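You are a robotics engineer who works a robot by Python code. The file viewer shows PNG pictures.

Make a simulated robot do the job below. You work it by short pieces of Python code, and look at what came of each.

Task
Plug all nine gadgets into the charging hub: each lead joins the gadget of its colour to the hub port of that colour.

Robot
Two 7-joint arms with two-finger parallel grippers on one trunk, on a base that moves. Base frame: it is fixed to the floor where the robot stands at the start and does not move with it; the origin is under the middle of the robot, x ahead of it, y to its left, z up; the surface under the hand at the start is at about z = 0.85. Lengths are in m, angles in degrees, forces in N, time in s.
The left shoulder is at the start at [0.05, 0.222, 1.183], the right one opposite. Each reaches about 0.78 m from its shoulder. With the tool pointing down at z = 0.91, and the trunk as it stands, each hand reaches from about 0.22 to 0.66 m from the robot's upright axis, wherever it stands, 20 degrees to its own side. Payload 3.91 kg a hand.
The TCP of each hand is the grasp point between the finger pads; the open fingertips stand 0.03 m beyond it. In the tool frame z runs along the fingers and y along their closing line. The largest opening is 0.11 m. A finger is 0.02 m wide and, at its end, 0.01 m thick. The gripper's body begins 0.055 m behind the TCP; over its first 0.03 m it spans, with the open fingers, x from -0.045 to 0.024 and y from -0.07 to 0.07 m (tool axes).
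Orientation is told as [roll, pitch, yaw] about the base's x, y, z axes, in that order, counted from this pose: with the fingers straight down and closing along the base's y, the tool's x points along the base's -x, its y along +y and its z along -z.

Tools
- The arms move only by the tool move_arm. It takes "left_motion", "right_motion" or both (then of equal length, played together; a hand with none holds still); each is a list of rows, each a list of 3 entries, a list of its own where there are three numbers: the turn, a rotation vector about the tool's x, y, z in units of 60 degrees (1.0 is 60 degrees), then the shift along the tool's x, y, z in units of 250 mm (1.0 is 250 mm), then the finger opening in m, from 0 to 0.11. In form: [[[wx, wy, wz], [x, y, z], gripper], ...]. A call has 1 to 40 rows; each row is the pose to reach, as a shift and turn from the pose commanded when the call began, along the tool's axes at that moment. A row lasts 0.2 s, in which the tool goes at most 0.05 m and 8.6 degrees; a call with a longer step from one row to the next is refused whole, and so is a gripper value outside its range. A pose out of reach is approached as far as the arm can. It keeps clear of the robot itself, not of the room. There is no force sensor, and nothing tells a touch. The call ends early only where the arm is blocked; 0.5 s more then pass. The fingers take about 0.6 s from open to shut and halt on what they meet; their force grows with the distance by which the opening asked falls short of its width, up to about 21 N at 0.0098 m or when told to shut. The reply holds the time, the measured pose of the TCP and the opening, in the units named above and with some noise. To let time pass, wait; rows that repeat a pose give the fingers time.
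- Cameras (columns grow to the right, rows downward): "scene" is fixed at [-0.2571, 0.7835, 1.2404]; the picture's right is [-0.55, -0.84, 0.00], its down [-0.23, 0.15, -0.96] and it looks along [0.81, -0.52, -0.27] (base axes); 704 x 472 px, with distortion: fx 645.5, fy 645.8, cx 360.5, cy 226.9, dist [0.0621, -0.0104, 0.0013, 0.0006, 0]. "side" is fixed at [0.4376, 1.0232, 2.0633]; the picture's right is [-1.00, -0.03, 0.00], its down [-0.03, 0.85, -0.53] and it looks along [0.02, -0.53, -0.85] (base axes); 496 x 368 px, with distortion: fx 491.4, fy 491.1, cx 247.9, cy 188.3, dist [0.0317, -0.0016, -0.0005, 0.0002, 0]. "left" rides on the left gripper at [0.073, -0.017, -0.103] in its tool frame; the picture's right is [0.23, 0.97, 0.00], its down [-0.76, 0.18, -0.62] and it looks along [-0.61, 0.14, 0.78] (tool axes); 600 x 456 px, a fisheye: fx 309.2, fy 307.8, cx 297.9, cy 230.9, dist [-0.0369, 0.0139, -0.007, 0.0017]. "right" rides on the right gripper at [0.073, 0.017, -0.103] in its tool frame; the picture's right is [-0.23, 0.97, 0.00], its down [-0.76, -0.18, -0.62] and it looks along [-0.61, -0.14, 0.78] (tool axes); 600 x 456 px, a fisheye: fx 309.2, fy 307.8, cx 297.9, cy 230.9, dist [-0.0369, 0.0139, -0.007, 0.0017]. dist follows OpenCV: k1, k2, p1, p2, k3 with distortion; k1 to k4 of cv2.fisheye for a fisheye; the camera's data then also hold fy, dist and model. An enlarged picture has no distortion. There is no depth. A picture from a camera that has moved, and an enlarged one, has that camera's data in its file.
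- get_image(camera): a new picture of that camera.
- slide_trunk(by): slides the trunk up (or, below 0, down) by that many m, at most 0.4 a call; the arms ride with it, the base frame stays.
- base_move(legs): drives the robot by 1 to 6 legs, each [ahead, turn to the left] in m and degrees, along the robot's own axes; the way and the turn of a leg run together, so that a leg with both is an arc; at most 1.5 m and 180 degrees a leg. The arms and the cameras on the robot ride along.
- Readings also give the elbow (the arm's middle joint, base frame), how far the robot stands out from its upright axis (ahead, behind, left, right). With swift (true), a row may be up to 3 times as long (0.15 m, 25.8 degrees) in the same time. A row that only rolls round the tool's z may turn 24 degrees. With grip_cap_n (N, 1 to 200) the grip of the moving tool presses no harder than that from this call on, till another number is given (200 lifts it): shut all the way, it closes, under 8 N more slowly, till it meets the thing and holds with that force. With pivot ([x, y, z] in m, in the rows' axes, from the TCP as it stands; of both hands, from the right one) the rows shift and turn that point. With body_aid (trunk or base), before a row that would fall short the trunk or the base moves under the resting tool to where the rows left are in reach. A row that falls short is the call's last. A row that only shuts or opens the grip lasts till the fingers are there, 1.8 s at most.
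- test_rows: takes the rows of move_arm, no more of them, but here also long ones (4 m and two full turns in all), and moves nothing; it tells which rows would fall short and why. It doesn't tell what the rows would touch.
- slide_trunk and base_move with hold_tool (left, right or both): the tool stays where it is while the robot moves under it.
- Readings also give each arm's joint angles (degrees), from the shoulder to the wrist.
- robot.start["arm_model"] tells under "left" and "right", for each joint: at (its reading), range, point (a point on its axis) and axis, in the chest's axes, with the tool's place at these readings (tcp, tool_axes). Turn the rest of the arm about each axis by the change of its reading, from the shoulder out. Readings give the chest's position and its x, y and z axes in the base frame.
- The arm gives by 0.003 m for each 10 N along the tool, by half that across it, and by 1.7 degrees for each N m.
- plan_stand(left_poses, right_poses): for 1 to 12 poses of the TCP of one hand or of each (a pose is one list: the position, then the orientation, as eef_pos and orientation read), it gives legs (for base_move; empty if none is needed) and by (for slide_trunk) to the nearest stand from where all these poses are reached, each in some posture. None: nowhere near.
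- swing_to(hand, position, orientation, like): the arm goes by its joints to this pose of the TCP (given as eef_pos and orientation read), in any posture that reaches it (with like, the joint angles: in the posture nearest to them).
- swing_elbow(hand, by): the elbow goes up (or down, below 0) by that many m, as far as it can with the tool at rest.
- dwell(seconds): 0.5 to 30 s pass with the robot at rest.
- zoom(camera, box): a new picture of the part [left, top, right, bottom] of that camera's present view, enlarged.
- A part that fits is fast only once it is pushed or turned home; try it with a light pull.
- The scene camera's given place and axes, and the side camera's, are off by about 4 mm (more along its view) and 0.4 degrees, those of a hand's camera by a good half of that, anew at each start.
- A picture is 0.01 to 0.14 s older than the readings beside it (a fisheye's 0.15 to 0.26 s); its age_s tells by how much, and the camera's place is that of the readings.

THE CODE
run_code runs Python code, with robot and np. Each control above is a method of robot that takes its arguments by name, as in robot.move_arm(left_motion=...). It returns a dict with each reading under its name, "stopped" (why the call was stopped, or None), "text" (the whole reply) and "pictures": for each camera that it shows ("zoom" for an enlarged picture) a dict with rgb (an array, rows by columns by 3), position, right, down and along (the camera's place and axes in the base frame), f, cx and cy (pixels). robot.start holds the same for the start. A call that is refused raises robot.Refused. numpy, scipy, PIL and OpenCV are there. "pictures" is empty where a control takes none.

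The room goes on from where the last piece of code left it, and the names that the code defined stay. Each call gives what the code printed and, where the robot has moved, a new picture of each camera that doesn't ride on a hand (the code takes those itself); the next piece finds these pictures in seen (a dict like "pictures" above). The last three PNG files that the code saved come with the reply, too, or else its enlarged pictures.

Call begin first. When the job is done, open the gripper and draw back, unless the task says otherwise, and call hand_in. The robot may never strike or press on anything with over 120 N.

Request:
begin()

```text
The code runs in /workdir/runs/start0.
time_s: 0.0
left_eef_pos: [0.306, 0.3666, 1.2082]
left_orientation: [0.0, -0.1, 0.1]
left_finger_gap: 0.11
left_joint angles: [8.2, 120.4, 15.6, 110.8, 127.4, -99.5, 26.2]
left_elbow: [0.0466, 0.4789, 1.337]
right_eef_pos: [0.4647, 0.0144, 1.1216]
right_orientation: [-0.1, 0.0, 0.0]
right_finger_gap: 0.1101
right_joint angles: [99.9, 6.3, -78.9, 72.7, -83.9, 104.5, -111.9]
right_elbow: [0.3411, -0.233, 1.2367]
trunk travel left (down, up): [-0.425, 0.057]
robot x, y, heading: [-0.001, 0.0033, -0.0]
stands out: [0.51, 0.293, 0.549, 0.3]
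chest position: [-0.0003, -0.0011, 1.1836]
chest axes: [[1.0, 0.0, 0.0], [0.0, 1.0, 0.0], [0.0, 0.0, 1.0]]
at 0 s; pictures: scene, side
```

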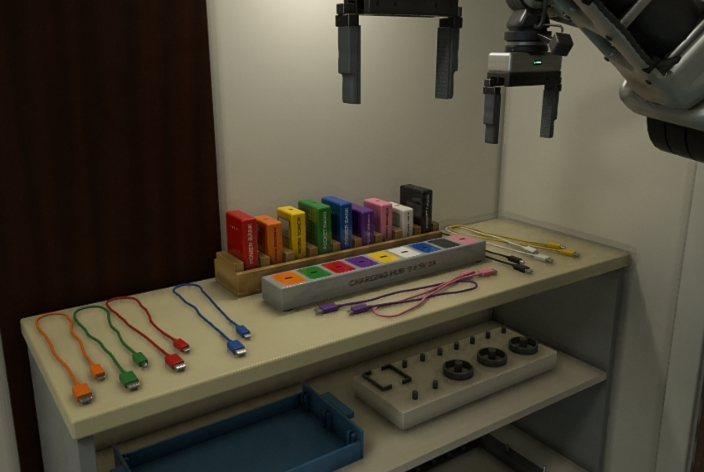

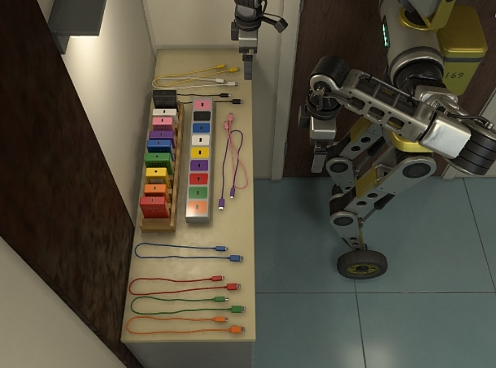

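```python
import json, time
from PIL import Image
print(robot.start.keys())
for k,v in robot.start.items():
    if k not in ('pictures',): print(k, v)
for k,v in robot.start['pictures'].items():
    print(k,{a:b for a,b in v.items() if a!='rgb'})
def save(p,name):
    Image.fromarray(np.asarray(p['rgb']).astype(np.uint8)).save(name)
r=robot.zoom(camera='scene',box=[200,170,530,340]); save(r['pictures']['zoom'],'z1.png'); print({a:b for a,b in r['pictures']['zoom'].items() if a!='rgb'}, r['pictures']['zoom']['rgb'].shape)
r=robot.zoom(camera='side',box=[120,50,280,240]); save(r['pictures']['zoom'],'z2.png')
r=robot.get_image(camera='right'); save(r['pictures']['right'],'r.png');print({a:b for a,b in r['pictures']['right'].items() if a!='rgb'})
print(r['text'])
```

```text
dict_keys(['stopped', 'text', 'time_s', 'left_eef_pos', 'left_orientation', 'left_finger_gap', 'left_joint angles', 'left_elbow', 'right_eef_pos', 'right_orientation', 'right_finger_gap', 'right_joint angles', 'right_elbow', 'trunk travel left (down, up)', 'robot x, y, heading', 'stands out', 'chest position', 'chest axes', 'pictures', 'arm_model'])
stopped None
text time_s: 0.0
left_eef_pos: [0.306, 0.3666, 1.2082]
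left_orientation: [0.0, -0.1, 0.1]
left_finger_gap: 0.11
left_joint angles: [8.2, 120.4, 15.6, 110.8, 127.4, -99.5, 26.2]
left_elbow: [0.0466, 0.4789, 1.337]
right_eef_pos: [0.4647, 0.0144, 1.1216]
right_orientation: [-0.1, 0.0, 0.0]
right_finger_gap: 0.1101
right_joint angles: [99.9, 6.3, -78.9, 72.7, -83.9, 104.5, -111.9]
right_elbow: [0.3411, -0.233, 1.2367]
trunk travel left (down, up): [-0.425, 0.057]
robot x, y, heading: [-0.001, 0.0033, -0.0]
stands out: [0.51, 0.293, 0.549, 0.3]
chest position: [-0.0003, -0.0011, 1.1836]
chest axes: [[1.0, 0.0, 0.0], [0.0, 1.0, 0.0], [0.0, 0.0, 1.0]]
time_s 0.0
left_eef_pos [0.306, 0.3666, 1.2082]
left_orientation [0.0, -0.1, 0.1]
left_finger_gap 0.11
left_joint angles [8.2, 120.4, 15.6, 110.8, 127.4, -99.5, 26.2]
left_elbow [0.0466, 0.4789, 1.337]
right_eef_pos [0.4647, 0.0144, 1.1216]
right_orientation [-0.1, 0.0, 0.0]
right_finger_gap 0.1101
right_joint angles [99.9, 6.3, -78.9, 72.7, -83.9, 104.5, -111.9]
right_elbow [0.3411, -0.233, 1.2367]
trunk travel left (down, up) [-0.425, 0.057]
robot x, y, heading [-0.001, 0.0033, -0.0]
stands out [0.51, 0.293, 0.549, 0.3]
chest position [-0.0003, -0.0011, 1.1836]
chest axes [[1.0, 0.0, 0.0], [0.0, 1.0, 0.0], [0.0, 0.0, 1.0]]
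arm_model {'left': {'at': [8.23, 120.42, 15.64, 110.77, 127.39, -99.51, 26.18], 'range': [[-66.0, 170.0], [-23.0, 147.0], [-147.0, 147.0], [2.0, 144.0], [-164.0, 164.0], [-115.0, 115.0], [-172.0, 172.0]], 'point': [[0.05, 0.1578, 0.0], [0.05, 0.2222, 0.0], [0.0435, 0.2992, 0.0447], [0.0468, 0.4761, 0.1565], [0.1336, 0.4514, 0.1838], [0.3071, 0.3665, 0.2163], [0.3071, 0.3665, 0.1613]], 'axis': [[0.0, -1.0, 0.0], [0.9897, 0.0, 0.1431], [0.0724, -0.8624, -0.5011], [0.3857, 0.4875, -0.7833], [-0.8857, 0.4335, -0.1663], [-0.4395, -0.8982, -0.0003], [-0.0011, 0.0002, 1.0]], 'slides': [False, False, False, False, False, False, False], 'tcp': [0.3073, 0.3664, 0.0263], 'tool_axes': [[-1.0, -0.0019, -0.0011], [-0.0019, 1.0, -0.0002], [0.0011, -0.0002, -1.0]]}, 'right': {'at': [99.93, 6.29, -78.92, 72.67, -83.94, 104.45, -111.92], 'range': [[-66.0, 170.0], [-23.0, 147.0], [-147.0, 147.0], [2.0, 144.0], [-164.0, 164.0], [-115.0, 115.0], [-172.0, 172.0]], 'point': [[0.05, -0.1578, 0.0], [0.05, -0.2222, 0.0], [0.1374, -0.232, 0.0153], [0.3428, -0.2353, 0.0552], [0.3944, -0.1604, 0.0802], [0.4651, 0.0155, 0.1291], [0.4651, 0.0155, 0.0741]], 'axis': [[0.0, -1.0, 0.0], [0.1725, 0.0, -0.985], [0.9791, -0.1096, 0.1714], [-0.19, -0.191, 0.963], [0.3612, 0.8985, 0.2495], [-0.9279, 0.3729, 0.0004], [-0.0004, 0.0001, -1.0]], 'slides': [False, False, False, False, False, False, False], 'tcp': [0.465, 0.0156, -0.0609], 'tool_axes': [[-1.0, -0.0005, 0.0004], [-0.0005, 1.0, 0.0001], [-0.0004, 0.0001, -1.0]]}}
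scene {'position': array([-0.2571,  0.7835,  1.2404]), 'right': array([-0.545 , -0.8384,  0.    ]), 'down': array([-0.2287,  0.1487, -0.9621]), 'along': array([ 0.8066, -0.5243, -0.2728]), 'f': 645.5, 'cx': 360.5, 'cy': 226.9, 'fy': 645.8, 'dist': array([ 0.0621, -0.0104,  0.0013,  0.0006,  0.    ]), 'model': 'radial', 'age_s': 0.032}
right {'position': array([0.3924, 0.0332, 1.224 ]), 'right': array([2.258e-01, 9.742e-01, 2.000e-04]), 'down': array([ 0.7623, -0.1769,  0.6227]), 'along': array([ 0.6065, -0.1405, -0.7825]), 'f': 309.2, 'cx': 297.9, 'cy': 230.9, 'fy': 307.8, 'dist': array([-0.0369,  0.0139, -0.007 ,  0.0017]), 'model': 'fisheye', 'age_s': 0.184}
left {'position': array([0.2332, 0.3487, 1.3133]), 'right': array([-2.286e-01,  9.735e-01, -3.000e-04]), 'down': array([0.7604, 0.1788, 0.6244]), 'along': array([ 0.6079,  0.1425, -0.7811]), 'f': 309.2, 'cx': 297.9, 'cy': 230.9, 'fy': 307.8, 'dist': array([-0.0369,  0.0139, -0.007 ,  0.0017]), 'model': 'fisheye', 'age_s': 0.171}
side {'position': array([0.4376, 1.0232, 2.0633]), 'right': array([-0.9995, -0.0311,  0.    ]), 'down': array([-0.0264,  0.8481, -0.5291]), 'along': array([ 0.0165, -0.5289, -0.8485]), 'f': 491.4, 'cx': 247.9, 'cy': 188.3, 'fy': 491.1, 'dist': array([ 0.0317, -0.0016, -0.0005,  0.0002,  0.    ]), 'model': 'radial', 'age_s': 0.032}
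{'position': array([-0.2571,  0.7835,  1.2404]), 'right': array([-0.545 , -0.8384,  0.    ]), 'down': array([-0.2287,  0.1487, -0.9621]), 'along': array([ 0.8066, -0.5243, -0.2728]), 'f': 1382.9, 'cx': 342.6, 'cy': 176.9, 'age_s': 0.032} (474, 704, 3)
{'position': array([0.3924, 0.0332, 1.224 ]), 'right': array([2.258e-01, 9.742e-01, 2.000e-04]), 'down': array([ 0.7623, -0.1769,  0.6227]), 'along': array([ 0.6065, -0.1405, -0.7825]), 'f': 309.2, 'cx': 297.9, 'cy': 230.9, 'fy': 307.8, 'dist': array([-0.0369,  0.0139, -0.007 ,  0.0017]), 'model': 'fisheye', 'age_s': 0.184}
taken
at 0 s; pictures: z1.png, z2.png, r.png
```

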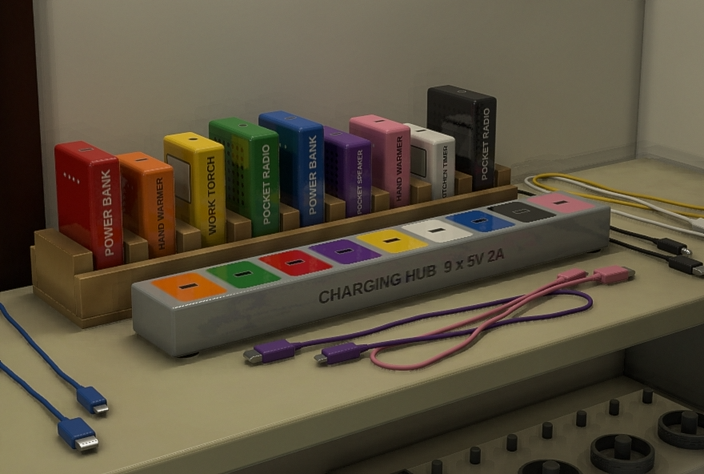

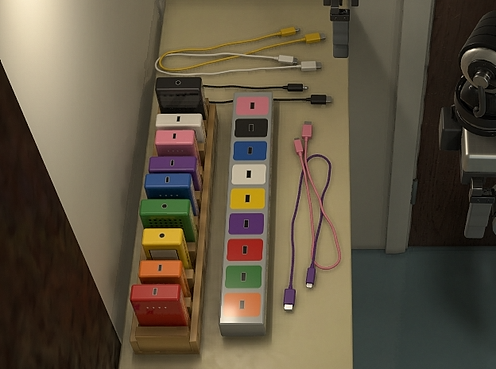

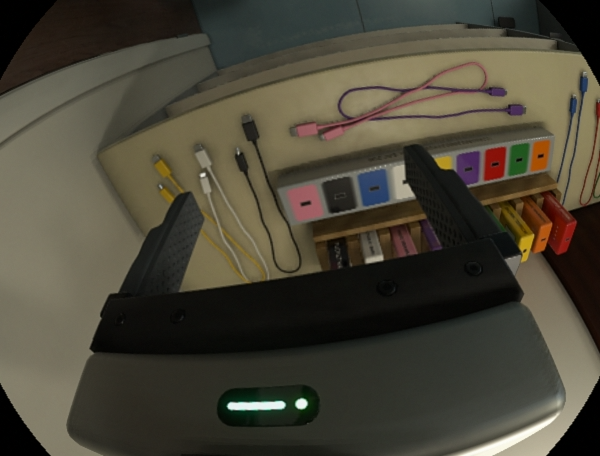

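```python
lib = r'''
import numpy as np, cv2, time, pickle
from PIL import Image, ImageDraw
from scipy.spatial.transform import Rotation as Rot
R0=np.array([[-1,0,0],[0,1,0],[0,0,-1.]])
def rpy2R(o): return Rot.from_euler('xyz',o,degrees=True).as_matrix()@R0
def R2rpy(R): return Rot.from_matrix(R@R0.T).as_euler('xyz',degrees=True)
def save(p,name,scale=1):
    a=p['rgb'] if isinstance(p,dict) else p
    im=Image.fromarray(np.asarray(a).astype(np.uint8))
    if scale!=1: im=im.resize((int(im.width*scale),int(im.height*scale)),Image.LANCZOS)
    im.save(name)
def camR(p): return np.array([p['right'],p['down'],p['along']],float)
def Kof(p): return np.array([[p['f'],0,p['cx']],[0,p.get('fy',p['f']),p['cy']],[0,0,1.]])
def proj(p,X):
    X=np.atleast_2d(np.asarray(X,float))
    Xc=(X-p['position'])@camR(p).T
    K=Kof(p); m=p.get('model')
    if m=='fisheye':
        r=np.hypot(Xc[:,0],Xc[:,1]); th=np.arctan2(r,Xc[:,2]); k=p['dist']
        td=th*(1+k[0]*th**2+k[1]*th**4+k[2]*th**6+k[3]*th**8)
        s=td/np.maximum(r,1e-12)
        return np.c_[K[0,0]*Xc[:,0]*s+K[0,2],K[1,1]*Xc[:,1]*s+K[1,2]]
    if m=='radial':
        return cv2.projectPoints(Xc,np.zeros(3),np.zeros(3),K,np.array(p['dist'],float))[0][:,0]
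    return np.c_[K[0,0]*Xc[:,0]/Xc[:,2]+K[0,2],K[1,1]*Xc[:,1]/Xc[:,2]+K[1,2]]
def ray(p,uv):
    uv=np.atleast_2d(np.asarray(uv,float)); K=Kof(p); m=p.get('model')
    if m=='fisheye':
        x=(uv[:,0]-K[0,2])/K[0,0]; y=(uv[:,1]-K[1,2])/K[1,1]; td=np.hypot(x,y); k=p['dist']; th=td.copy()
        for i in range(20): th=td/(1+k[0]*th**2+k[1]*th**4+k[2]*th**6+k[3]*th**8)
        s=np.sin(th)/np.maximum(td,1e-12); d=np.c_[x*s,y*s,np.cos(th)]
    elif m=='radial':
        n=cv2.undistortPoints(uv[:,None],K,np.array(p['dist'],float))[:,0]; d=np.c_[n,np.ones(len(n))]
    else:
        d=np.c_[(uv[:,0]-K[0,2])/K[0,0],(uv[:,1]-K[1,2])/K[1,1],np.ones(len(uv))]
    d=d@camR(p); return d/np.linalg.norm(d,axis=1,keepdims=True)
def onz(p,uv,z):
    d=ray(p,uv); o=np.array(p['position']); t=(z-o[2])/d[:,2]
    r=o+d*t[:,None]
    return r[0] if np.ndim(uv)==1 else r
def tri(obs):
    A=np.zeros((3,3)); b=np.zeros(3)
    for p,uv in obs:
        d=ray(p,uv)[0]; M=np.eye(3)-np.outer(d,d); A+=M; b+=M@p['position']
    X=np.linalg.solve(A,b)
    return X,[np.round(proj(p,X)[0]-uv,1) for p,uv in obs]
'''
open('lib.py','w').write(lib); exec(lib)
np.set_printoptions(precision=4,suppress=True,linewidth=160)
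def zoom(cam,box): return robot.zoom(camera=cam,box=[int(b) for b in box])['pictures']['zoom']
def img(cam): return robot.get_image(camera=cam)['pictures'][cam]
a=zoom('scene',[60,320,210,420]); save(a,'z1.png')
b=zoom('right',[280,40,540,160]); save(b,'z2.png')
c=zoom('right',[270,150,400,270]); save(c,'z3.png')
print({k:v for k,v in b.items() if k!='rgb'}, b['rgb'].shape)
```

```text
{'position': array([0.3924, 0.0332, 1.224 ]), 'right': array([0.2258, 0.9742, 0.0002]), 'down': array([ 0.7623, -0.1769,  0.6227]), 'along': array([ 0.6065, -0.1405, -0.7825]), 'f': 437.4, 'cx': 29.5, 'cy': 577.1, 'age_s': 0.184} (600, 600, 3)
at 0 s; pictures: z1.png, z2.png, z3.png
```

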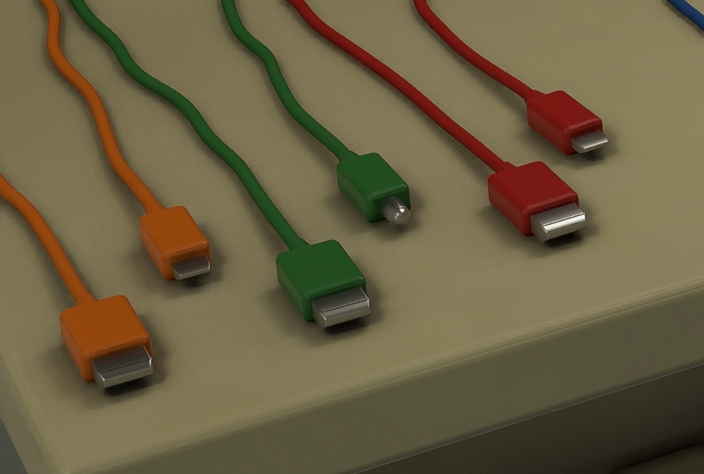

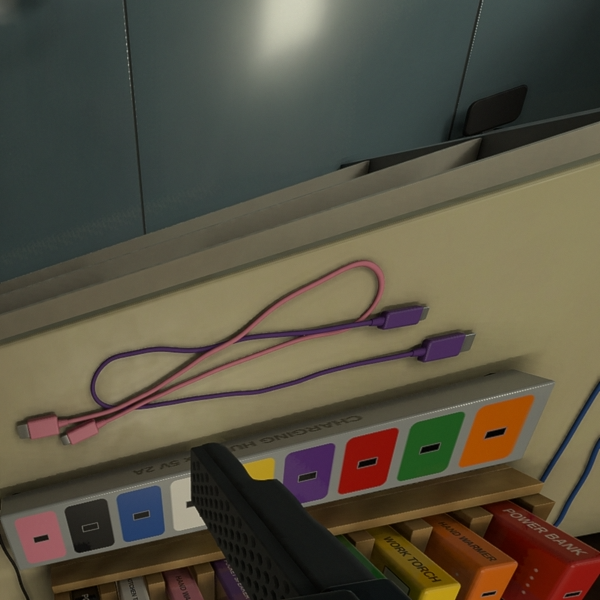

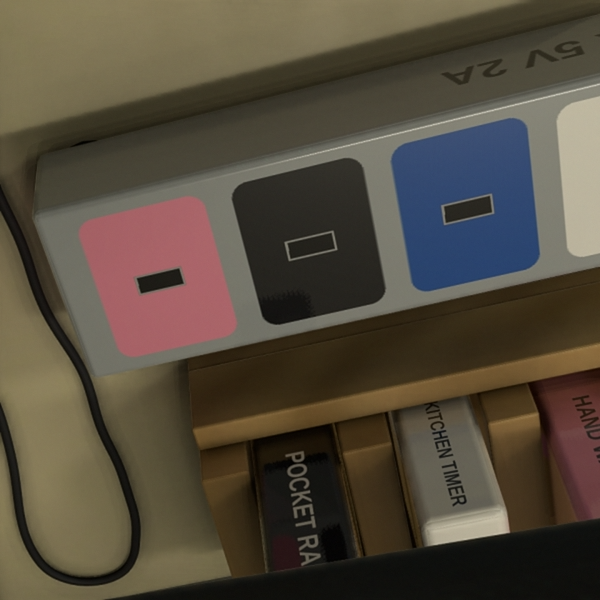

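```python
S=robot.start['pictures']
sc,sd,rc=S['scene'],S['side'],S['right']
print('orange port',tri([(sc,(288,278)),(sd,(198,207)),(rc,(541,153))]))
print('pink port',tri([(sc,(460,239)),(sd,(203,104)),(rc,(306,203))]))
print('red gadget',tri([(sc,(240,214)),(sd,(154,200))]))
print('black gadget',tri([(sc,(416,187)),(sd,(165,92))]))
print('table corner FL',tri([(sc,(74,427)),(sd,(254,342))]))
print('table corner BL',tri([(sc,(22,320)),(sd,(122,338))]))
print('table corner FR',tri([(sc,(630,254)),(sd,(252,52))]))
print('table corner BR',tri([(sc,(499,217)),(sd,(158,51))]))
for n,uv in dict(oA=(236,330),oS=(221,320),gA=(238,309),gS=(221,299),rA=(233,287),rS=(217,279),bA=(235,258),bS=(220,248),oloop=(127,326),puA=(221,202),puS=(232,191),piA=(231,118),piS=(226,125),kA=(237,102),kS=(224,96),wA=(231,84),wS=(219,81),yA=(233,69),yS=(221,66)).items(): print(n,onz(sd,uv,0.855))
rr=[robot.get_image(camera='right') for i in range(4)]
print(rr[0].keys())
for r in rr: print(r['pictures']['right']['position'],r['pictures']['right']['along'])
for i in range(4):
    r=robot.dwell(seconds=0.5); print(r['right_eef_pos'],r['right_orientation'],r['left_eef_pos'],r['left_orientation'],r['robot x, y, heading'],r['chest position'])
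a=zoom('side',[130,150,215,235]); save(a,'z1.png',1.5)
a=zoom('side',[135,80,220,165]); save(a,'z2.png',1.5)
a=zoom('scene',[220,185,337,265]); save(a,'z3.png',1.5)
```

```text
orange port (array([0.594 , 0.3599, 0.8892]), [array([2.5, 0.6]), array([0.5, 1.2]), array([1. , 2.7])])
pink port (array([ 0.6107, -0.0074,  0.891 ]), [array([ 2.1, -1.4]), array([-0.1,  1.9]), array([-0.6,  1.9])])
red gadget (array([0.6989, 0.3919, 0.976 ]), [array([ 1.7, -1. ]), array([-0.3,  1.1])])
black gadget (array([0.7163, 0.0185, 0.9735]), [array([ 1.4, -0.9]), array([-0.5,  1. ])])
table corner FL (array([0.4327, 0.7038, 0.8402]), [array([-0.2,  0.2]), array([-0. , -0.1])])
table corner BL (array([0.7538, 0.7112, 0.8501]), [array([ 3.4, -1.5]), array([-0.2,  2. ])])
table corner FR (array([ 0.4636, -0.3031,  0.8462]), [array([-0.8,  0.5]), array([ 0.2, -0.4])])
table corner BR (array([ 0.7947, -0.289 ,  0.8498]), [array([ 0.6, -0.4]), array([-0.2,  0.4])])
oA [0.4775 0.6804 0.855 ]
oS [0.5158 0.6568 0.855 ]
gA [0.4748 0.6278 0.855 ]
gS [0.519  0.6033 0.855 ]
rA [0.4901 0.5705 0.855 ]
rS [0.5326 0.5501 0.855 ]
bA [0.4886 0.4897 0.855 ]
bS [0.5303 0.4618 0.855 ]
oloop [0.7458 0.6783 0.855 ]
puA [0.5362 0.3184 0.855 ]
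puS [0.5067 0.2806 0.855 ]
piA [0.523  0.0083 0.855 ]
piS [0.5373 0.0373 0.855 ]
kA [ 0.5068 -0.0595  0.855 ]
kS [ 0.5505 -0.0841  0.855 ]
wA [ 0.5302 -0.138   0.855 ]
wS [ 0.571  -0.1503  0.855 ]
yA [ 0.5268 -0.2074  0.855 ]
yS [ 0.5685 -0.2202  0.855 ]
dict_keys(['stopped', 'text', 'taken', 'pictures'])
[0.3924 0.0332 1.224 ] [ 0.6065 -0.1405 -0.7825]
[0.3924 0.0332 1.224 ] [ 0.6065 -0.1405 -0.7825]
[0.3924 0.0332 1.224 ] [ 0.6065 -0.1405 -0.7825]
[0.3924 0.0332 1.224 ] [ 0.6065 -0.1405 -0.7825]
[0.4647, 0.0144, 1.1215] [-0.1, 0.0, 0.0] [0.306, 0.3666, 1.2082] [0.0, -0.1, 0.1] [-0.001, 0.0033, -0.0] [-0.0003, -0.0011, 1.1836]
[0.4647, 0.0144, 1.1215] [-0.1, 0.0, 0.0] [0.306, 0.3666, 1.2082] [0.0, -0.1, 0.1] [-0.001, 0.0033, -0.0] [-0.0003, -0.0011, 1.1836]
[0.4647, 0.0144, 1.1216] [-0.1, 0.0, 0.0] [0.306, 0.3666, 1.2082] [0.0, -0.1, 0.1] [-0.001, 0.0033, -0.0] [-0.0003, -0.0011, 1.1836]
[0.4647, 0.0143, 1.1216] [-0.1, 0.0, 0.0] [0.306, 0.3666, 1.2082] [0.0, -0.1, 0.1] [-0.001, 0.0033, -0.0] [-0.0003, -0.0011, 1.1836]
at 2 s; pictures: scene, side, z1.png, z2.png, z3.png
```

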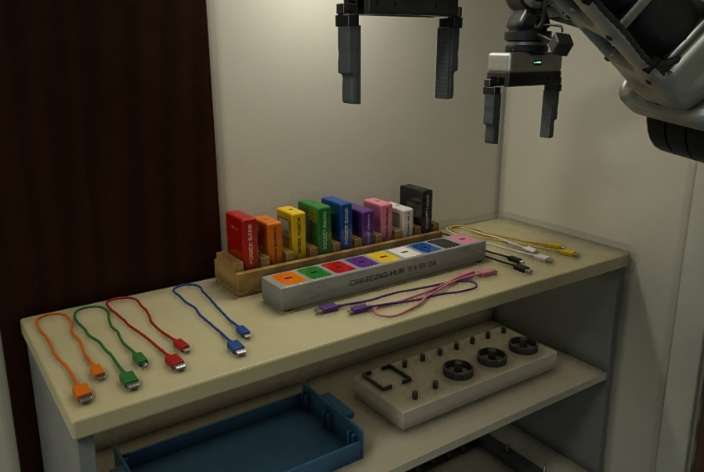

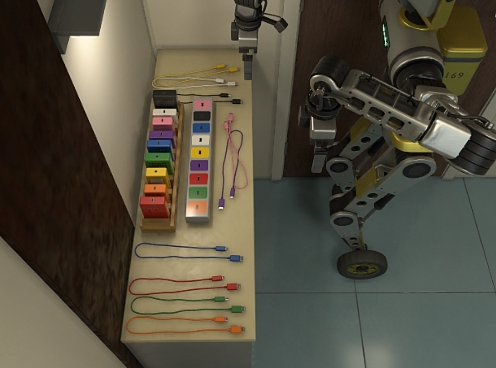

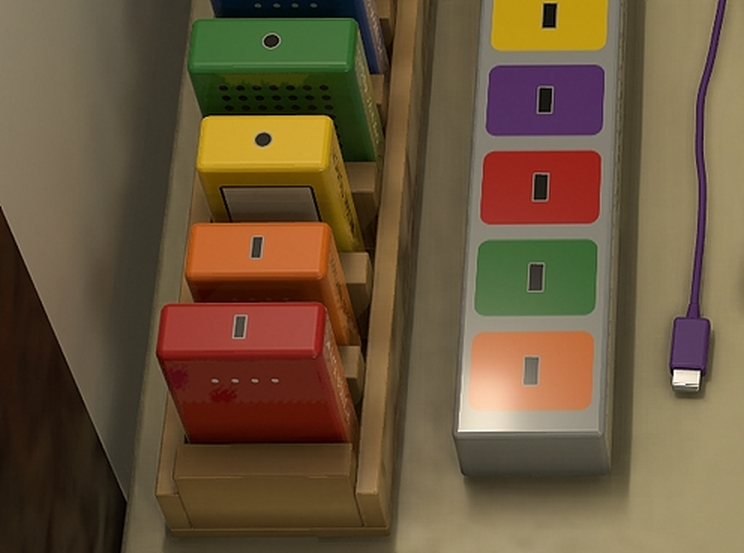

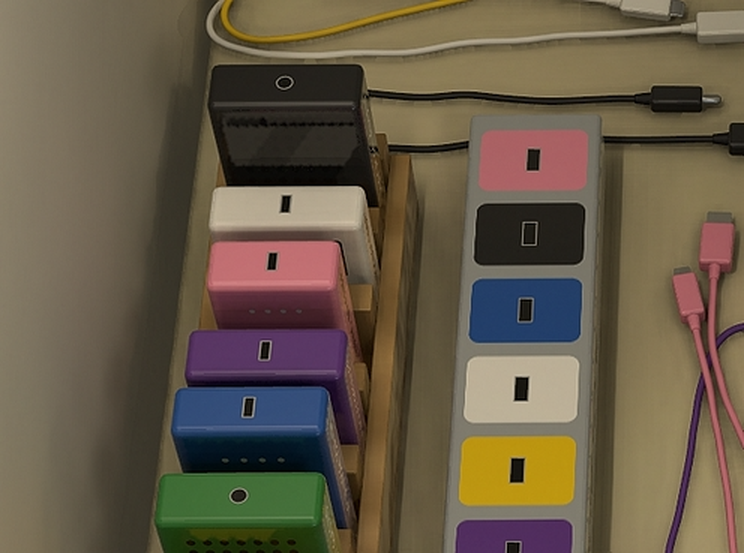

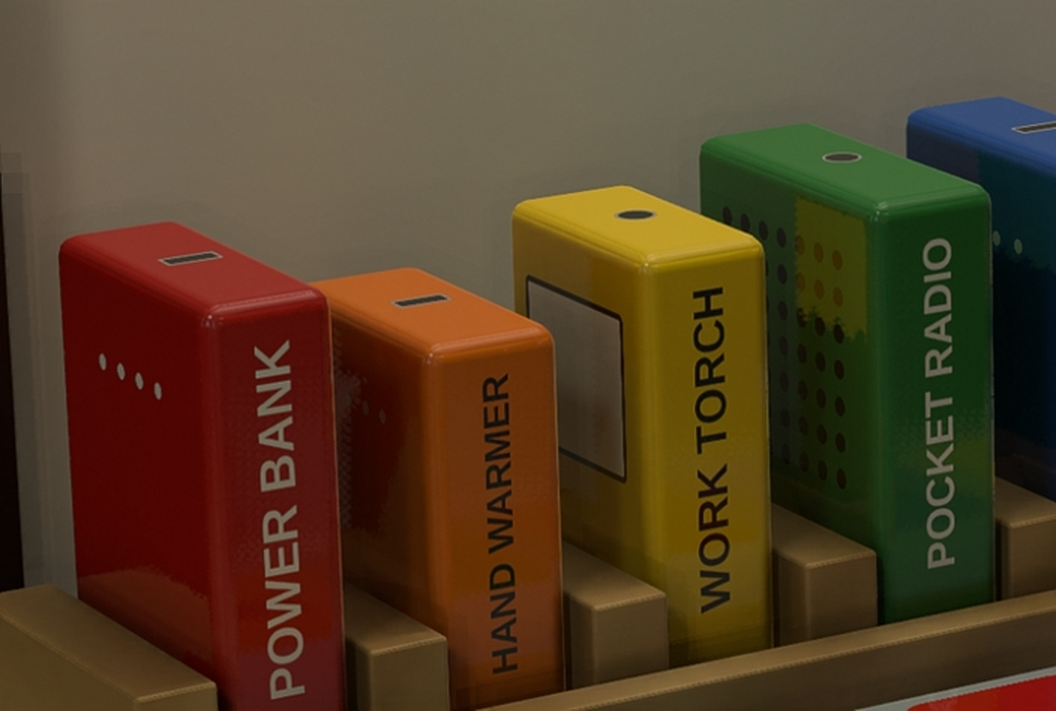

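```python
for uv in [(258,180),(280,180),(310,178),(480,178)]: print('floor',uv,onz(sd,uv,0.0))
print('wheel',onz(sd,(362,263),0.1),onz(sd,(337,263),0.1),onz(sd,(388,263),0.1))
print(onz(sd,(255,367),0),onz(sd,(495,367),0))
a=zoom('side',[250,0,496,290]); save(a,'z1.png',2)
a=zoom('side',[0,0,260,190]); save(a,'z2.png',1.5)
save(img('left'),'l.png',1.5)
```

```text
floor (258, 180) [ 0.4288 -0.3134  0.    ]
floor (280, 180) [ 0.3188 -0.3168  0.    ]
floor (310, 178) [ 0.1686 -0.3334  0.    ]
floor (480, 178) [-0.6751 -0.359   0.    ]
wheel [-0.0254  0.1621  0.1   ] [0.0816 0.1656 0.1   ] [-0.1364  0.1584  0.1   ]
[0.4229 0.5832 0.    ] [-0.5351  0.5483  0.    ]
at 2 s; pictures: z1.png, z2.png, l.png
```

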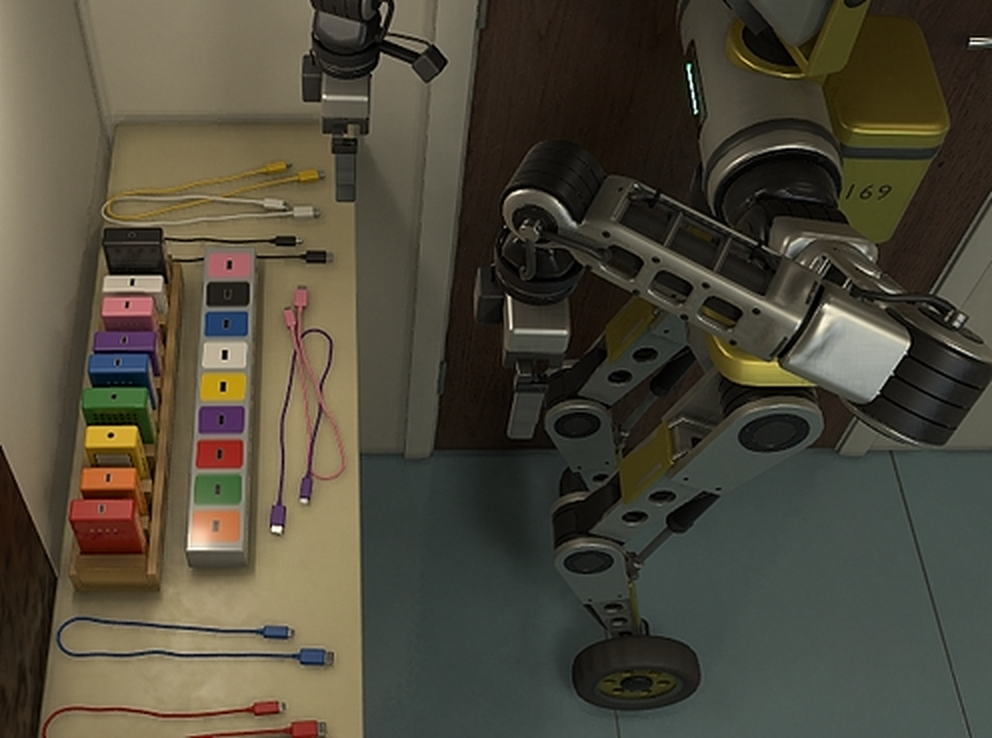

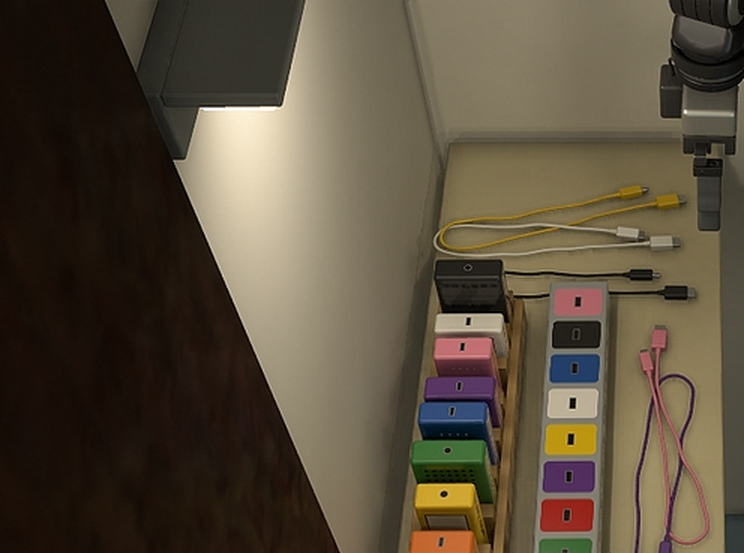

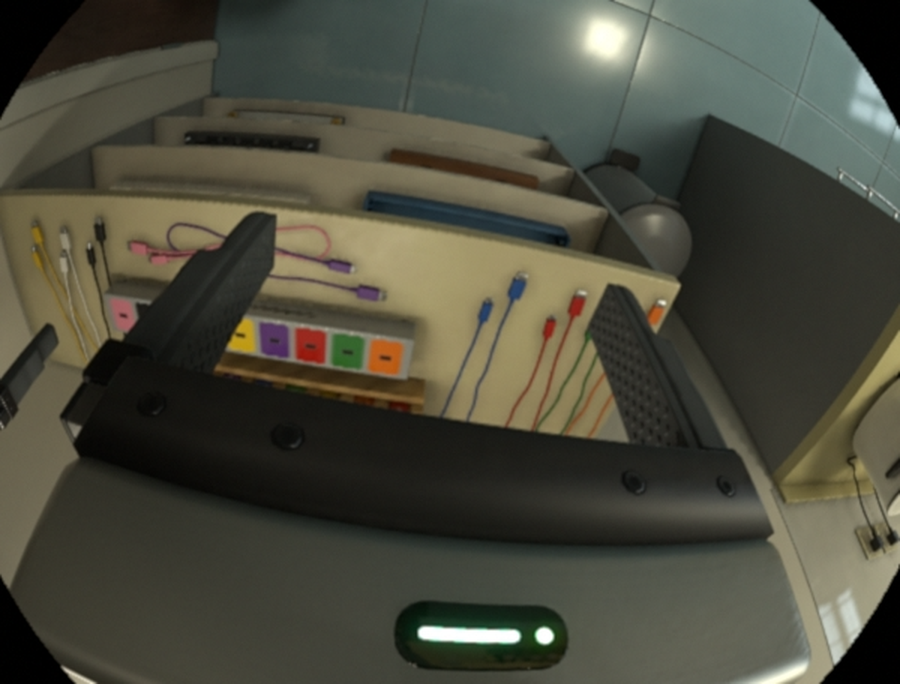

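```python
a=zoom('scene',[320,0,480,110]); save(a,'z1.png',1.3)
a=zoom('scene',[440,0,620,150]); save(a,'z2.png',1.3)
a=zoom('side',[200,0,320,100]); save(a,'z3.png',1.8)
def ony(p,uv,y):
    d=ray(p,uv)[0]; o=p['position']; return o+d*(y-o[1])/d[1]
def onx(p,uv,x):
    d=ray(p,uv)[0]; o=p['position']; return o+d*(x-o[0])/d[0]
print('knee',ony(sd,(327,223),0.2),ony(sd,(327,223),0.15), ony(sd,(325,172),-0.15))
print('shelf',onx(sd,(62,56),0.775))
```

```text
knee [0.1839 0.2    0.5249] [0.1685 0.15   0.4315] [ 0.1468 -0.15    0.3283]
shelf [0.775  0.3943 1.4657]
at 2 s; pictures: z1.png, z2.png, z3.png
```

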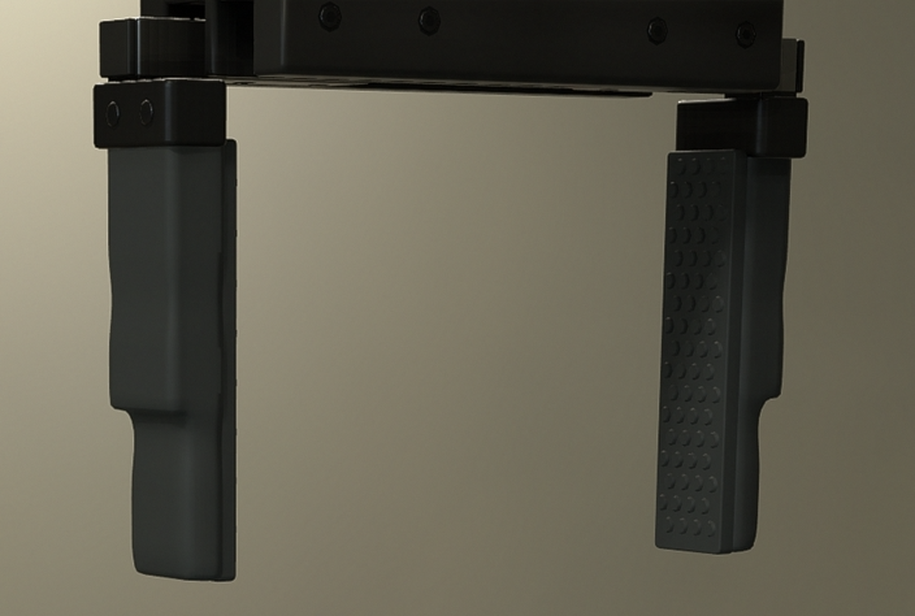

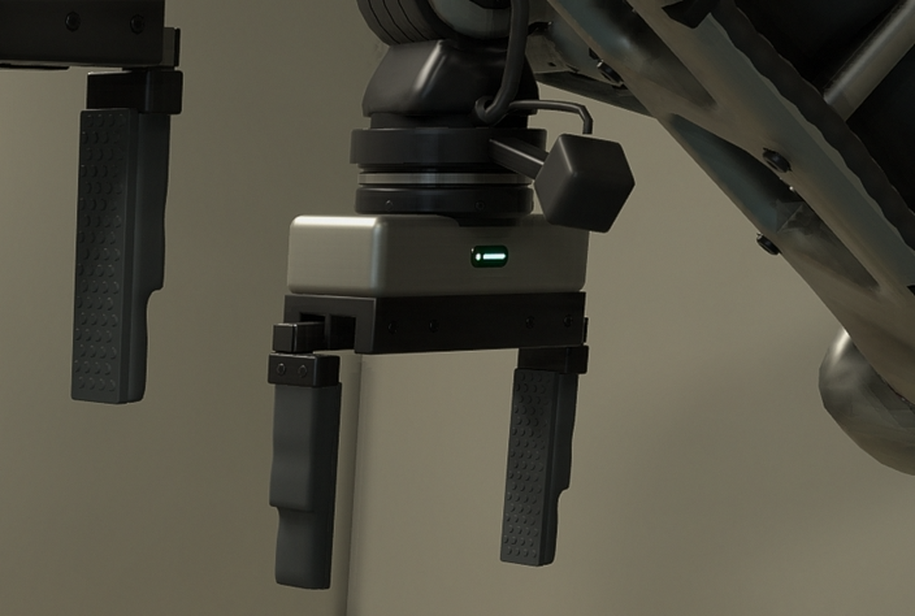

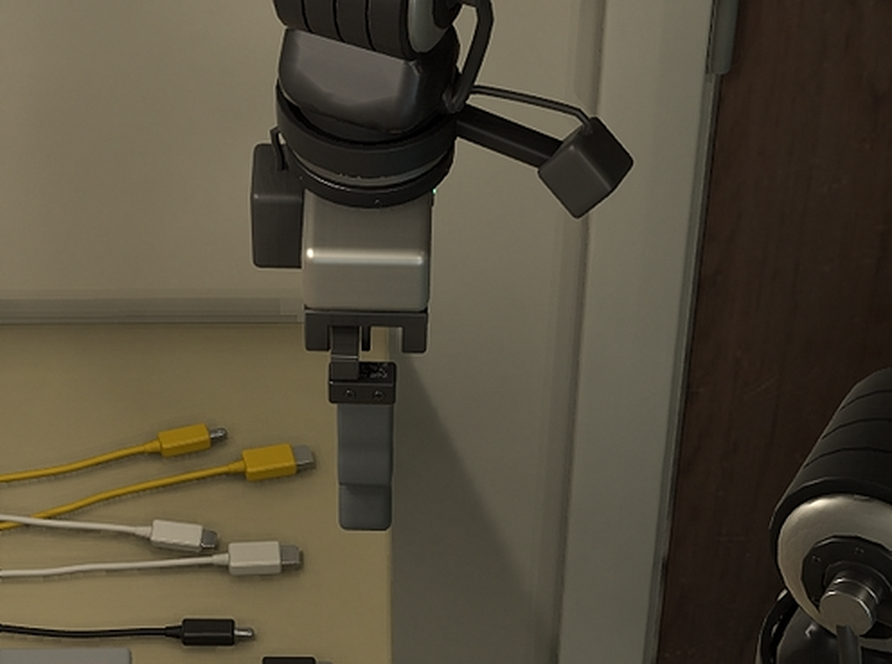

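```python
lib2 = r'''
from scipy.optimize import least_squares
AM=robot.start['arm_model']
ST={'r':robot.start}
def upd(r):
    if 'left_eef_pos' in r: ST['r']=r
    if r.get('stopped'): print('STOPPED:',r['stopped'])
    return r
def pose(h):
    r=ST['r']; return np.array(r[h+'_eef_pos'],float), rpy2R(r[h+'_orientation'])
def joints(h): return np.array(ST['r'][h+'_joint angles'],float)
def gap(h): return ST['r'][h+'_finger_gap']
def chest():
    r=ST['r']; return np.array(r['chest position'],float), np.array(r['chest axes'],float).T
def rodr(a,t):
    K=np.array([[0,-a[2],a[1]],[a[2],0,-a[0]],[-a[1],a[0],0]]); return np.eye(3)+np.sin(t)*K+(1-np.cos(t))*K@K
_AM={h:dict(at=np.array(AM[h]['at']),pt=np.array(AM[h]['point']),ax=np.array(AM[h]['axis'])/np.linalg.norm(AM[h]['axis'],axis=1,keepdims=True),rng=np.array(AM[h]['range']),tcp=np.array(AM[h]['tcp']),R=np.array(AM[h]['tool_axes']).T) for h in AM}
def fk(h,q,ch=None):
    m=_AM[h]; cp,cR=ch if ch is not None else chest()
    R=cR.copy(); t=cp.copy(); pts=[]; axs=[]
    for i in range(7):
        pts.append(R@m['pt'][i]+t); axs.append(R@m['ax'][i])
        Ri=rodr(m['ax'][i],np.radians(q[i]-m['at'][i])); ti=m['pt'][i]-Ri@m['pt'][i]
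        t=R@ti+t; R=R@Ri
    return R@m['tcp']+t, R@m['R'], np.array(pts), np.array(axs)
def ik(h,p,R,q0,ch=None,it=60,margin=3):
    m=_AM[h]; q=np.array(q0,float); lo=m['rng'][:,0]+margin; hi=m['rng'][:,1]-margin
    for k in range(it):
        pp,RR,pts,axs=fk(h,q,ch)
        e=np.r_[p-pp,0.3*Rot.from_matrix(R@RR.T).as_rotvec()]
        if np.linalg.norm(e)<2e-4: return q,np.linalg.norm(e)
        J=np.vstack([np.cross(axs,pp-pts).T,0.3*axs.T])
        dq=J.T@np.linalg.solve(J@J.T+1e-4*np.eye(6),e)
        act=((q<=lo)&(dq<0))|((q>=hi)&(dq>0))
        if act.any():
            J[:,act]=0; dq=J.T@np.linalg.solve(J@J.T+1e-4*np.eye(6),e)
        dq=np.degrees(dq); dq*=min(1,20/np.abs(dq).max()); q=np.clip(q+dq,lo,hi)
    return q,np.linalg.norm(e)
def jmargin(h,q):
    r=_AM[h]['rng']; return min((q-r[:,0]).min(),(r[:,1]-q).min())
def iks(h,p,R,ch=None,n=30,seed=0):
    rs=np.random.RandomState(seed); r=_AM[h]['rng']; out=[]
    for i in range(n):
        q,e=ik(h,p,R,rs.uniform(r[:,0],r[:,1])*0.8+0.1*(r[:,0]+r[:,1]),ch)
        if e<5e-4: out.append(q)
    out.sort(key=lambda q:-jmargin(h,q)); return out
def Rtool(pitch,yaw=0,roll=0):
    # pitch>0: fingers lean to -x (towards the robot); pitch<0: fingers point forward
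    return rpy2R([roll,pitch,yaw])
def relrow(p0,Rr,p,R,g):
    return [list(map(float,np.degrees(Rot.from_matrix(Rr.T@R).as_rotvec())/60)),list(map(float,Rr.T@(p-p0)/0.25)),float(g)]
GR={'left':0.11,'right':0.11}
def path(h,wps,step=0.03,ang=7,piv=(0,0,0),minrows=1):
    p0,Rr=pose(h); piv=np.array(piv,float); out=[]; pc,Rc=p0,Rr
    for p,R in wps:
        p=np.array(p,float); R=Rc if R is None else R
        rv=Rot.from_matrix(Rc.T@R).as_rotvec(); a=pc+Rc@piv; b=p+R@piv
        n=max(minrows,int(np.ceil(max(np.linalg.norm(p-pc)/step,np.linalg.norm(b-a)/step,np.degrees(np.linalg.norm(rv))/ang))))
        for i in range(1,n+1):
            Ri=Rc@Rot.from_rotvec(rv*i/n).as_matrix(); out.append((a+(b-a)*i/n-Ri@piv,Ri))
        pc,Rc=p,R
    return out
def run(h,ps,g=None,**kw):
    if g is not None: GR[h]=g
    p0,Rr=pose(h); r=None
    for k in range(0,len(ps),40):
        rows=[relrow(p0,Rr,p,R,GR[h]) for p,R in ps[k:k+40]]
        r=upd(robot.move_arm(**{h+'_motion':rows},**kw))
        if r.get('stopped'): break
        p0,Rr=ps[min(k+39,len(ps)-1)]
    return r
def err(h,p,R):
    pp,RR=pose(h); return np.round((pp-p)*1000,2), np.round(np.degrees(Rot.from_matrix(RR@R.T).as_rotvec()),2)
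def go(h,p,R=None,g=None,step=0.03,ang=7,piv=(0,0,0),via=(),fix=0,verbose=True,**kw):
    R=pose(h)[1] if R is None else R; p=np.array(p,float)
    r=run(h,path(h,list(via)+[(p,R)],step,ang,piv),g,**kw)
    for i in range(fix):
        e,a=err(h,p,R)
        if r.get('stopped') or np.linalg.norm(e)>4 or (np.linalg.norm(e)<0.15 and np.abs(a).max()<0.15): break
        r=run(h,path(h,[(p,R)],step,ang,piv),g)
    e,a=err(h,p,R)
    if verbose or np.linalg.norm(e)>2: print(h,'at',pose(h)[0],ST['r'][h+'_orientation'],'err',e,a,'gap',gap(h),'q',joints(h))
    if np.linalg.norm(e)>4 or r.get('stopped'):
        print(r['text']); raise RuntimeError('fell short')
    return r
def grip(h,g,**kw):
    GR[h]=g; r=upd(robot.move_arm(**{h+'_motion':[[[0,0,0],[0,0,0],g]]},**kw)); return gap(h)
def test(h,wps,**kw):
    p0,Rr=pose(h); ps=path(h,wps,**kw); ps=ps[::max(1,int(np.ceil(len(ps)/39)))]+[ps[-1]]
    return robot.test_rows(**{h+'_motion':[relrow(p0,Rr,p,R,GR[h]) for p,R in ps]})['text']
def status():
    r=ST['r']
    for h in ('left','right'): print(h,r[h+'_eef_pos'],r[h+'_orientation'],r[h+'_finger_gap'],r[h+'_joint angles'],'elbow',r[h+'_elbow'])
    print('base',r['robot x, y, heading'],'chest',r['chest position'],'out',r['stands out'],'t',r['time_s'],r['trunk travel left (down, up)'])
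'''
open('lib2.py','w').write(lib2); exec(lib2)
print(fk('right',joints('right'))[:3])
print(Rtool(45)[:,2])
for bx,by,cz in [(0.12,0.2,1.22),(0.17,0.2,1.22)]:
  ch=(np.array([bx,by,cz]),np.eye(3))
  print('BASE',bx,by,cz)
  for h,name,tip,pit in [('left','orangeS',(0.52,0.657,0.855),40),('left','blueA',(0.49,0.49,0.855),40),('right','blueS',(0.53,0.46,0.855),40),('right','yellowS',(0.57,-0.22,0.855),40),('right','blackA',(0.51,-0.06,0.855),40),('left','hubO',(0.594,0.36,0.91),-50),('left','hubP',(0.61,0,0.91),-50),('right','hubO',(0.594,0.36,0.91),-50),('right','hubP',(0.61,0,0.91),-50),('left','gR',(0.7,0.39,1.0),-50),('right','gK',(0.716,0.02,1.0),-50)]:
    R=Rtool(pit); p=np.array(tip)-0.025*R[:,2]
    s=iks(h,p,R,ch,n=16)
    print(h,name,len(s),*[ (np.round(q).astype(int).tolist(),np.round(fk(h,q,ch)[2][3],2).tolist()) for q in s[:2]])
```

```text
(array([0.4644, 0.0144, 1.1226]), array([[-1.    , -0.0007, -0.0017],
       [-0.0007,  1.    , -0.0002],
       [ 0.0017, -0.0002, -1.    ]]), array([[ 0.0497, -0.1589,  1.1836],
       [ 0.0497, -0.2233,  1.1836],
       [ 0.1371, -0.2331,  1.1989],
       [ 0.3425, -0.2365,  1.2387],
       [ 0.3941, -0.1615,  1.2637],
       [ 0.4648,  0.0144,  1.3126],
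       [ 0.4647,  0.0144,  1.2576]]))
[-0.7071  0.     -0.7071]
BASE 0.12 0.2 1.22
left orangeS 10 ([76, 13, 124, 28, 44, 96, 145], [0.45, 0.5, 1.14]) ([78, 14, 132, 28, 36, 94, 146], [0.45, 0.51, 1.15])
left blueA 7 ([81, 39, -117, 69, -65, 93, -155], [0.41, 0.6, 1.17]) ([71, 42, -98, 69, -77, 101, -152], [0.39, 0.6, 1.14])
right blueS 0
right yellowS 0
right blackA 7 ([79, 33, -112, 63, -67, 96, -154], [0.42, -0.17, 1.16]) ([87, 29, -130, 63, -53, 89, -158], [0.44, -0.15, 1.19])
left hubO 6 ([24, 40, -53, 122, 0, -76, 62], [0.28, 0.6, 1.01]) ([-5, -12, -6, 122, -13, -68, -2], [0.17, 0.36, 0.93])
left hubP 0
right hubO 8 ([69, -16, -104, 74, -157, 85, -78], [0.43, 0.08, 1.12]) ([68, -16, -103, 74, -159, 86, -79], [0.43, 0.08, 1.11])
right hubP 6 ([25, 47, -51, 121, 6, -69, 63], [0.27, -0.23, 1.03]) ([-1, -10, 1, 121, -5, -69, -7], [0.19, 0.03, 0.93])
left gR 8 ([42, 37, -44, 108, 20, -77, 47], [0.35, 0.59, 1.05]) ([27, 12, -16, 108, 4, -83, 18], [0.32, 0.48, 0.97])
right gK 8 ([44, 33, -44, 104, 19, -76, 46], [0.36, -0.17, 1.04]) ([30, 13, -19, 104, 5, -81, 21], [0.33, -0.08, 0.98])
BASE 0.17 0.2 1.22
left orangeS 10 ([74, 0, 107, 56, 61, 91, 128], [0.5, 0.44, 1.13]) ([84, 5, 128, 56, 39, 82, 135], [0.51, 0.46, 1.18])
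left blueA 6 ([68, 50, -97, 85, -79, 98, -145], [0.41, 0.64, 1.14]) ([90, 43, -132, 85, 119, -82, 29], [0.45, 0.61, 1.21])
right blueS 0
right yellowS 9 ([79, 4, 123, 40, 46, 92, 143], [0.51, -0.06, 1.15]) ([80, 5, 126, 40, 43, 92, 144], [0.51, -0.06, 1.16])
right blackA 4 ([88, 38, -128, 80, -59, 84, -149], [0.46, -0.19, 1.2]) ([71, 44, -99, 80, -76, 98, -144], [0.44, -0.21, 1.14])
left hubO 6 ([19, 44, -55, 131, -5, -80, 67], [0.3, 0.62, 1.01]) ([-15, -10, -9, 131, -14, -68, 0], [0.16, 0.36, 0.93])
left hubP 0
right hubO 8 ([68, -17, -106, 82, -158, 93, -72], [0.48, 0.08, 1.11]) ([69, -17, -106, 82, -158, 93, -72], [0.48, 0.08, 1.11])
right hubP 6 ([20, 53, -53, 130, 1, -72, 68], [0.3, -0.25, 1.04]) ([-11, -10, 0, 130, -5, -69, -7], [0.18, 0.03, 0.93])
left gR 8 ([21, 16, -17, 120, 5, -87, 23], [0.34, 0.5, 0.96]) ([38, 42, -45, 120, 19, -81, 53], [0.37, 0.61, 1.05])
right gK 8 ([25, 18, -22, 116, 6, -86, 27], [0.36, -0.11, 0.97]) ([39, 38, -45, 116, 18, -81, 51], [0.38, -0.2, 1.04])
at 2 s; pictures: none, as the robot has not moved
```

```python
lc=S['left']
print('counter',onz(lc,(709/1.5,117/1.5),0.0))
go('left',(0.33,0.30,1.15),Rtool(0))
go('right',(0.40,0.0144,1.13),Rtool(0))
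status()
r=upd(robot.base_move(legs=[[0.03,35]])); status()
```

```text
counter [0.1879 1.1656 0.    ]
left at [0.3331 0.299  1.1529] [0.1, 0.0, 0.1] err [ 3.1 -1.   2.9] [0.1 0.  0.1] gap 0.11 q [ -6.5 127.6  21.7 118.7 128.7 -82.7  35.7]
time_s: 3.3
left_eef_pos: [0.3331, 0.299, 1.1529]
left_orientation: [0.1, 0.0, 0.1]
left_finger_gap: 0.11
left_joint angles: [-6.5, 127.6, 21.7, 118.7, 128.7, -82.7, 35.7]
left_elbow: [0.0886, 0.4523, 1.3676]
right_eef_pos: [0.4648, 0.0144, 1.1216]
right_orientation: [-0.1, 0.0, 0.0]
right_finger_gap: 0.1101
right_joint angles: [99.9, 6.3, -78.9, 72.7, -84.0, 104.5, -111.9]
right_elbow: [0.3411, -0.233, 1.2367]
left joints allow a turn about the tool's z of: [220.0, -150.0]
trunk travel left (down, up): [-0.425, 0.057]
robot x, y, heading: [-0.001, 0.0033, -0.0]
stands out: [0.51, 0.293, 0.528, 0.3]
chest position: [-0.0003, -0.0011, 1.1836]
chest axes: [[1.0, 0.0, 0.0], [0.0, 1.0, 0.0], [0.0, 0.0, 1.0]]
Traceback (most recent call last):
  File "code7", line 3, in <module>
    go('left',(0.33,0.30,1.15),Rtool(0))
    ~~^^^^^^^^^^^^^^^^^^^^^^^^^^^^^^^^^^
RuntimeError: fell short
at 3 s; pictures: scene, side
```

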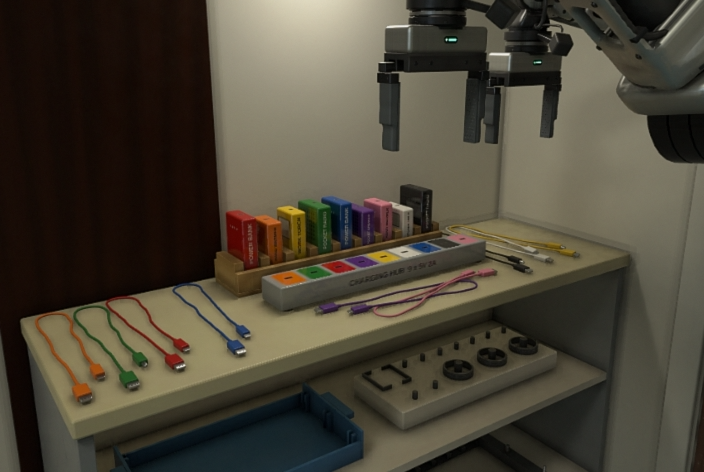

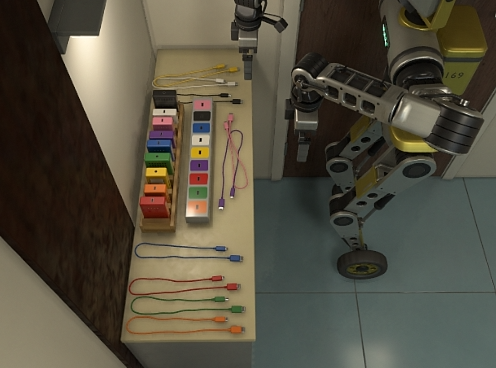

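```python
for i in range(2):
    upd(robot.dwell(seconds=1.0)); print(pose('left')[0],ST['r']['time_s'])
for d in [(0,0,0),(0.01,0,0),(-0.01,0,0),(0,0.01,0),(0,-0.01,0),(0,0,0.01),(0,0,-0.01),(0.001,0,0),(0.001,0,0),(0,0,0.001),(0,0,0.001)]:
    p,R=pose('left'); run('left',[(p+np.array(d),R)]); print(d,(pose('left')[0]-p)*1000,ST['r']['left_orientation'],ST['r']['time_s'],(fk('left',joints('left'))[0]-pose('left')[0])*1000)
```

```text
[0.3327 0.2991 1.1531] 4.3
[0.3327 0.2991 1.1531] 5.3
(0, 0, 0) [0. 0. 0.] [0.0, -0.1, 0.1] 5.5 [-1.2321 -0.7482  0.4402]
(0.01, 0, 0) [ 9.3 -0.5 -0.7] [0.0, 0.0, 0.1] 6.2 [-0.9238 -1.3297  0.0161]
(-0.01, 0, 0) [-10.2   0.3   0.3] [0.0, -0.1, 0.1] 6.8 [ 0.1811 -1.75    0.0195]
(0, 0.01, 0) [ 1.4 10.6 -1. ] [0.0, -0.1, 0.1] 7.5 [-1.2424 -2.602   0.1223]
(0, -0.01, 0) [ -1.1 -11.6   0.3] [0.0, -0.1, 0.1] 8.1 [-0.1864 -1.0091  0.4643]
(0, 0, 0.01) [-2.2 -0.6  9. ] [0.0, -0.1, 0.1] 8.7 [0.8787 0.1963 1.2699]
(0, 0, -0.01) [ 1.1  1.  -9.6] [0.0, -0.1, 0.1] 9.3 [ 0.0604 -0.3692  0.539 ]
(0.001, 0, 0) [ 2.1 -0.3 -1. ] [0.0, -0.1, 0.1] 9.8 [-1.3733 -1.0058  1.9588]
(0.001, 0, 0) [0.7 0.2 1.4] [0.0, -0.1, 0.1] 10.2 [-1.7057 -0.9881  0.3522]
(0, 0, 0.001) [-0.8 -0.3  1.2] [0.0, 0.0, 0.1] 10.8 [-1.1603 -0.3461 -0.0395]
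(0, 0, 0.001) [-0.8  0.5  1.5] [0.0, 0.0, 0.1] 11.5 [-0.0616 -0.5915  0.1006]
at 11 s; pictures: scene, side
```

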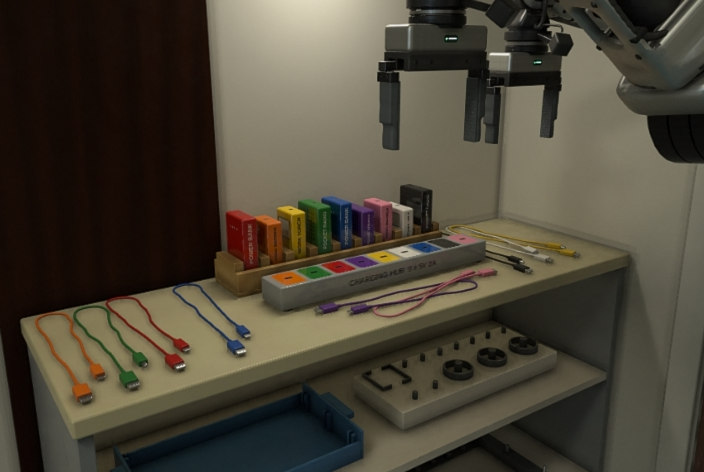

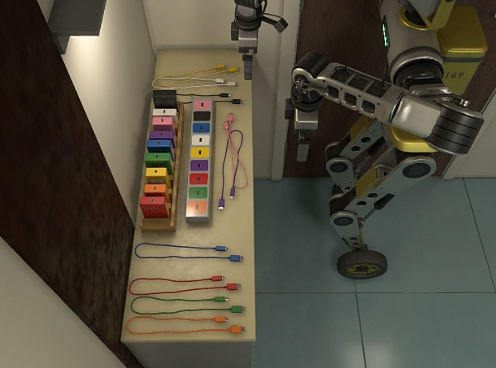

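```python
p,R=pose('right'); run('right',path('right',[(p+np.array([-0.05,0.01,0.01]),R)]))
status()
r=upd(robot.base_move(legs=[[0.03,35]])); status()
```

```text
left [0.3323, 0.2984, 1.1547] [0.0, -0.1, 0.1] 0.11 [-6.4, 127.6, 22.0, 118.3, 129.0, -83.1, 35.6] elbow [0.0877, 0.4553, 1.3679]
right [0.4174, 0.026, 1.1324] [-0.1, -0.1, 0.0] 0.1101 [106.1, 8.3, -83.5, 83.3, -75.0, 100.3, -102.7] elbow [0.3384, -0.2453, 1.2666]
base [-0.001, 0.0033, -0.0] chest [-0.0011, 0.0003, 1.1821] out [0.461, 0.293, 0.528, 0.304] t 12.3 [-0.425, 0.057]
left [0.126, 0.4445, 1.1552] [0.1, -0.1, 35.4] 0.11 [-6.3, 127.6, 22.0, 118.4, 129.0, -83.1, 35.7] elbow [-0.1589, 0.4292, 1.3663]
right [0.3537, 0.2701, 1.1333] [-0.1, 0.0, 35.2] 0.1101 [106.0, 8.3, -83.5, 83.1, -75.0, 100.4, -102.9] elbow [0.4446, 0.0042, 1.2646]
base [0.0294, 0.0071, 35.3] chest [0.028, 0.01, 1.1809] out [0.462, 0.293, 0.529, 0.304] t 14.6 [-0.424, 0.059]
at 15 s; pictures: scene, side
```

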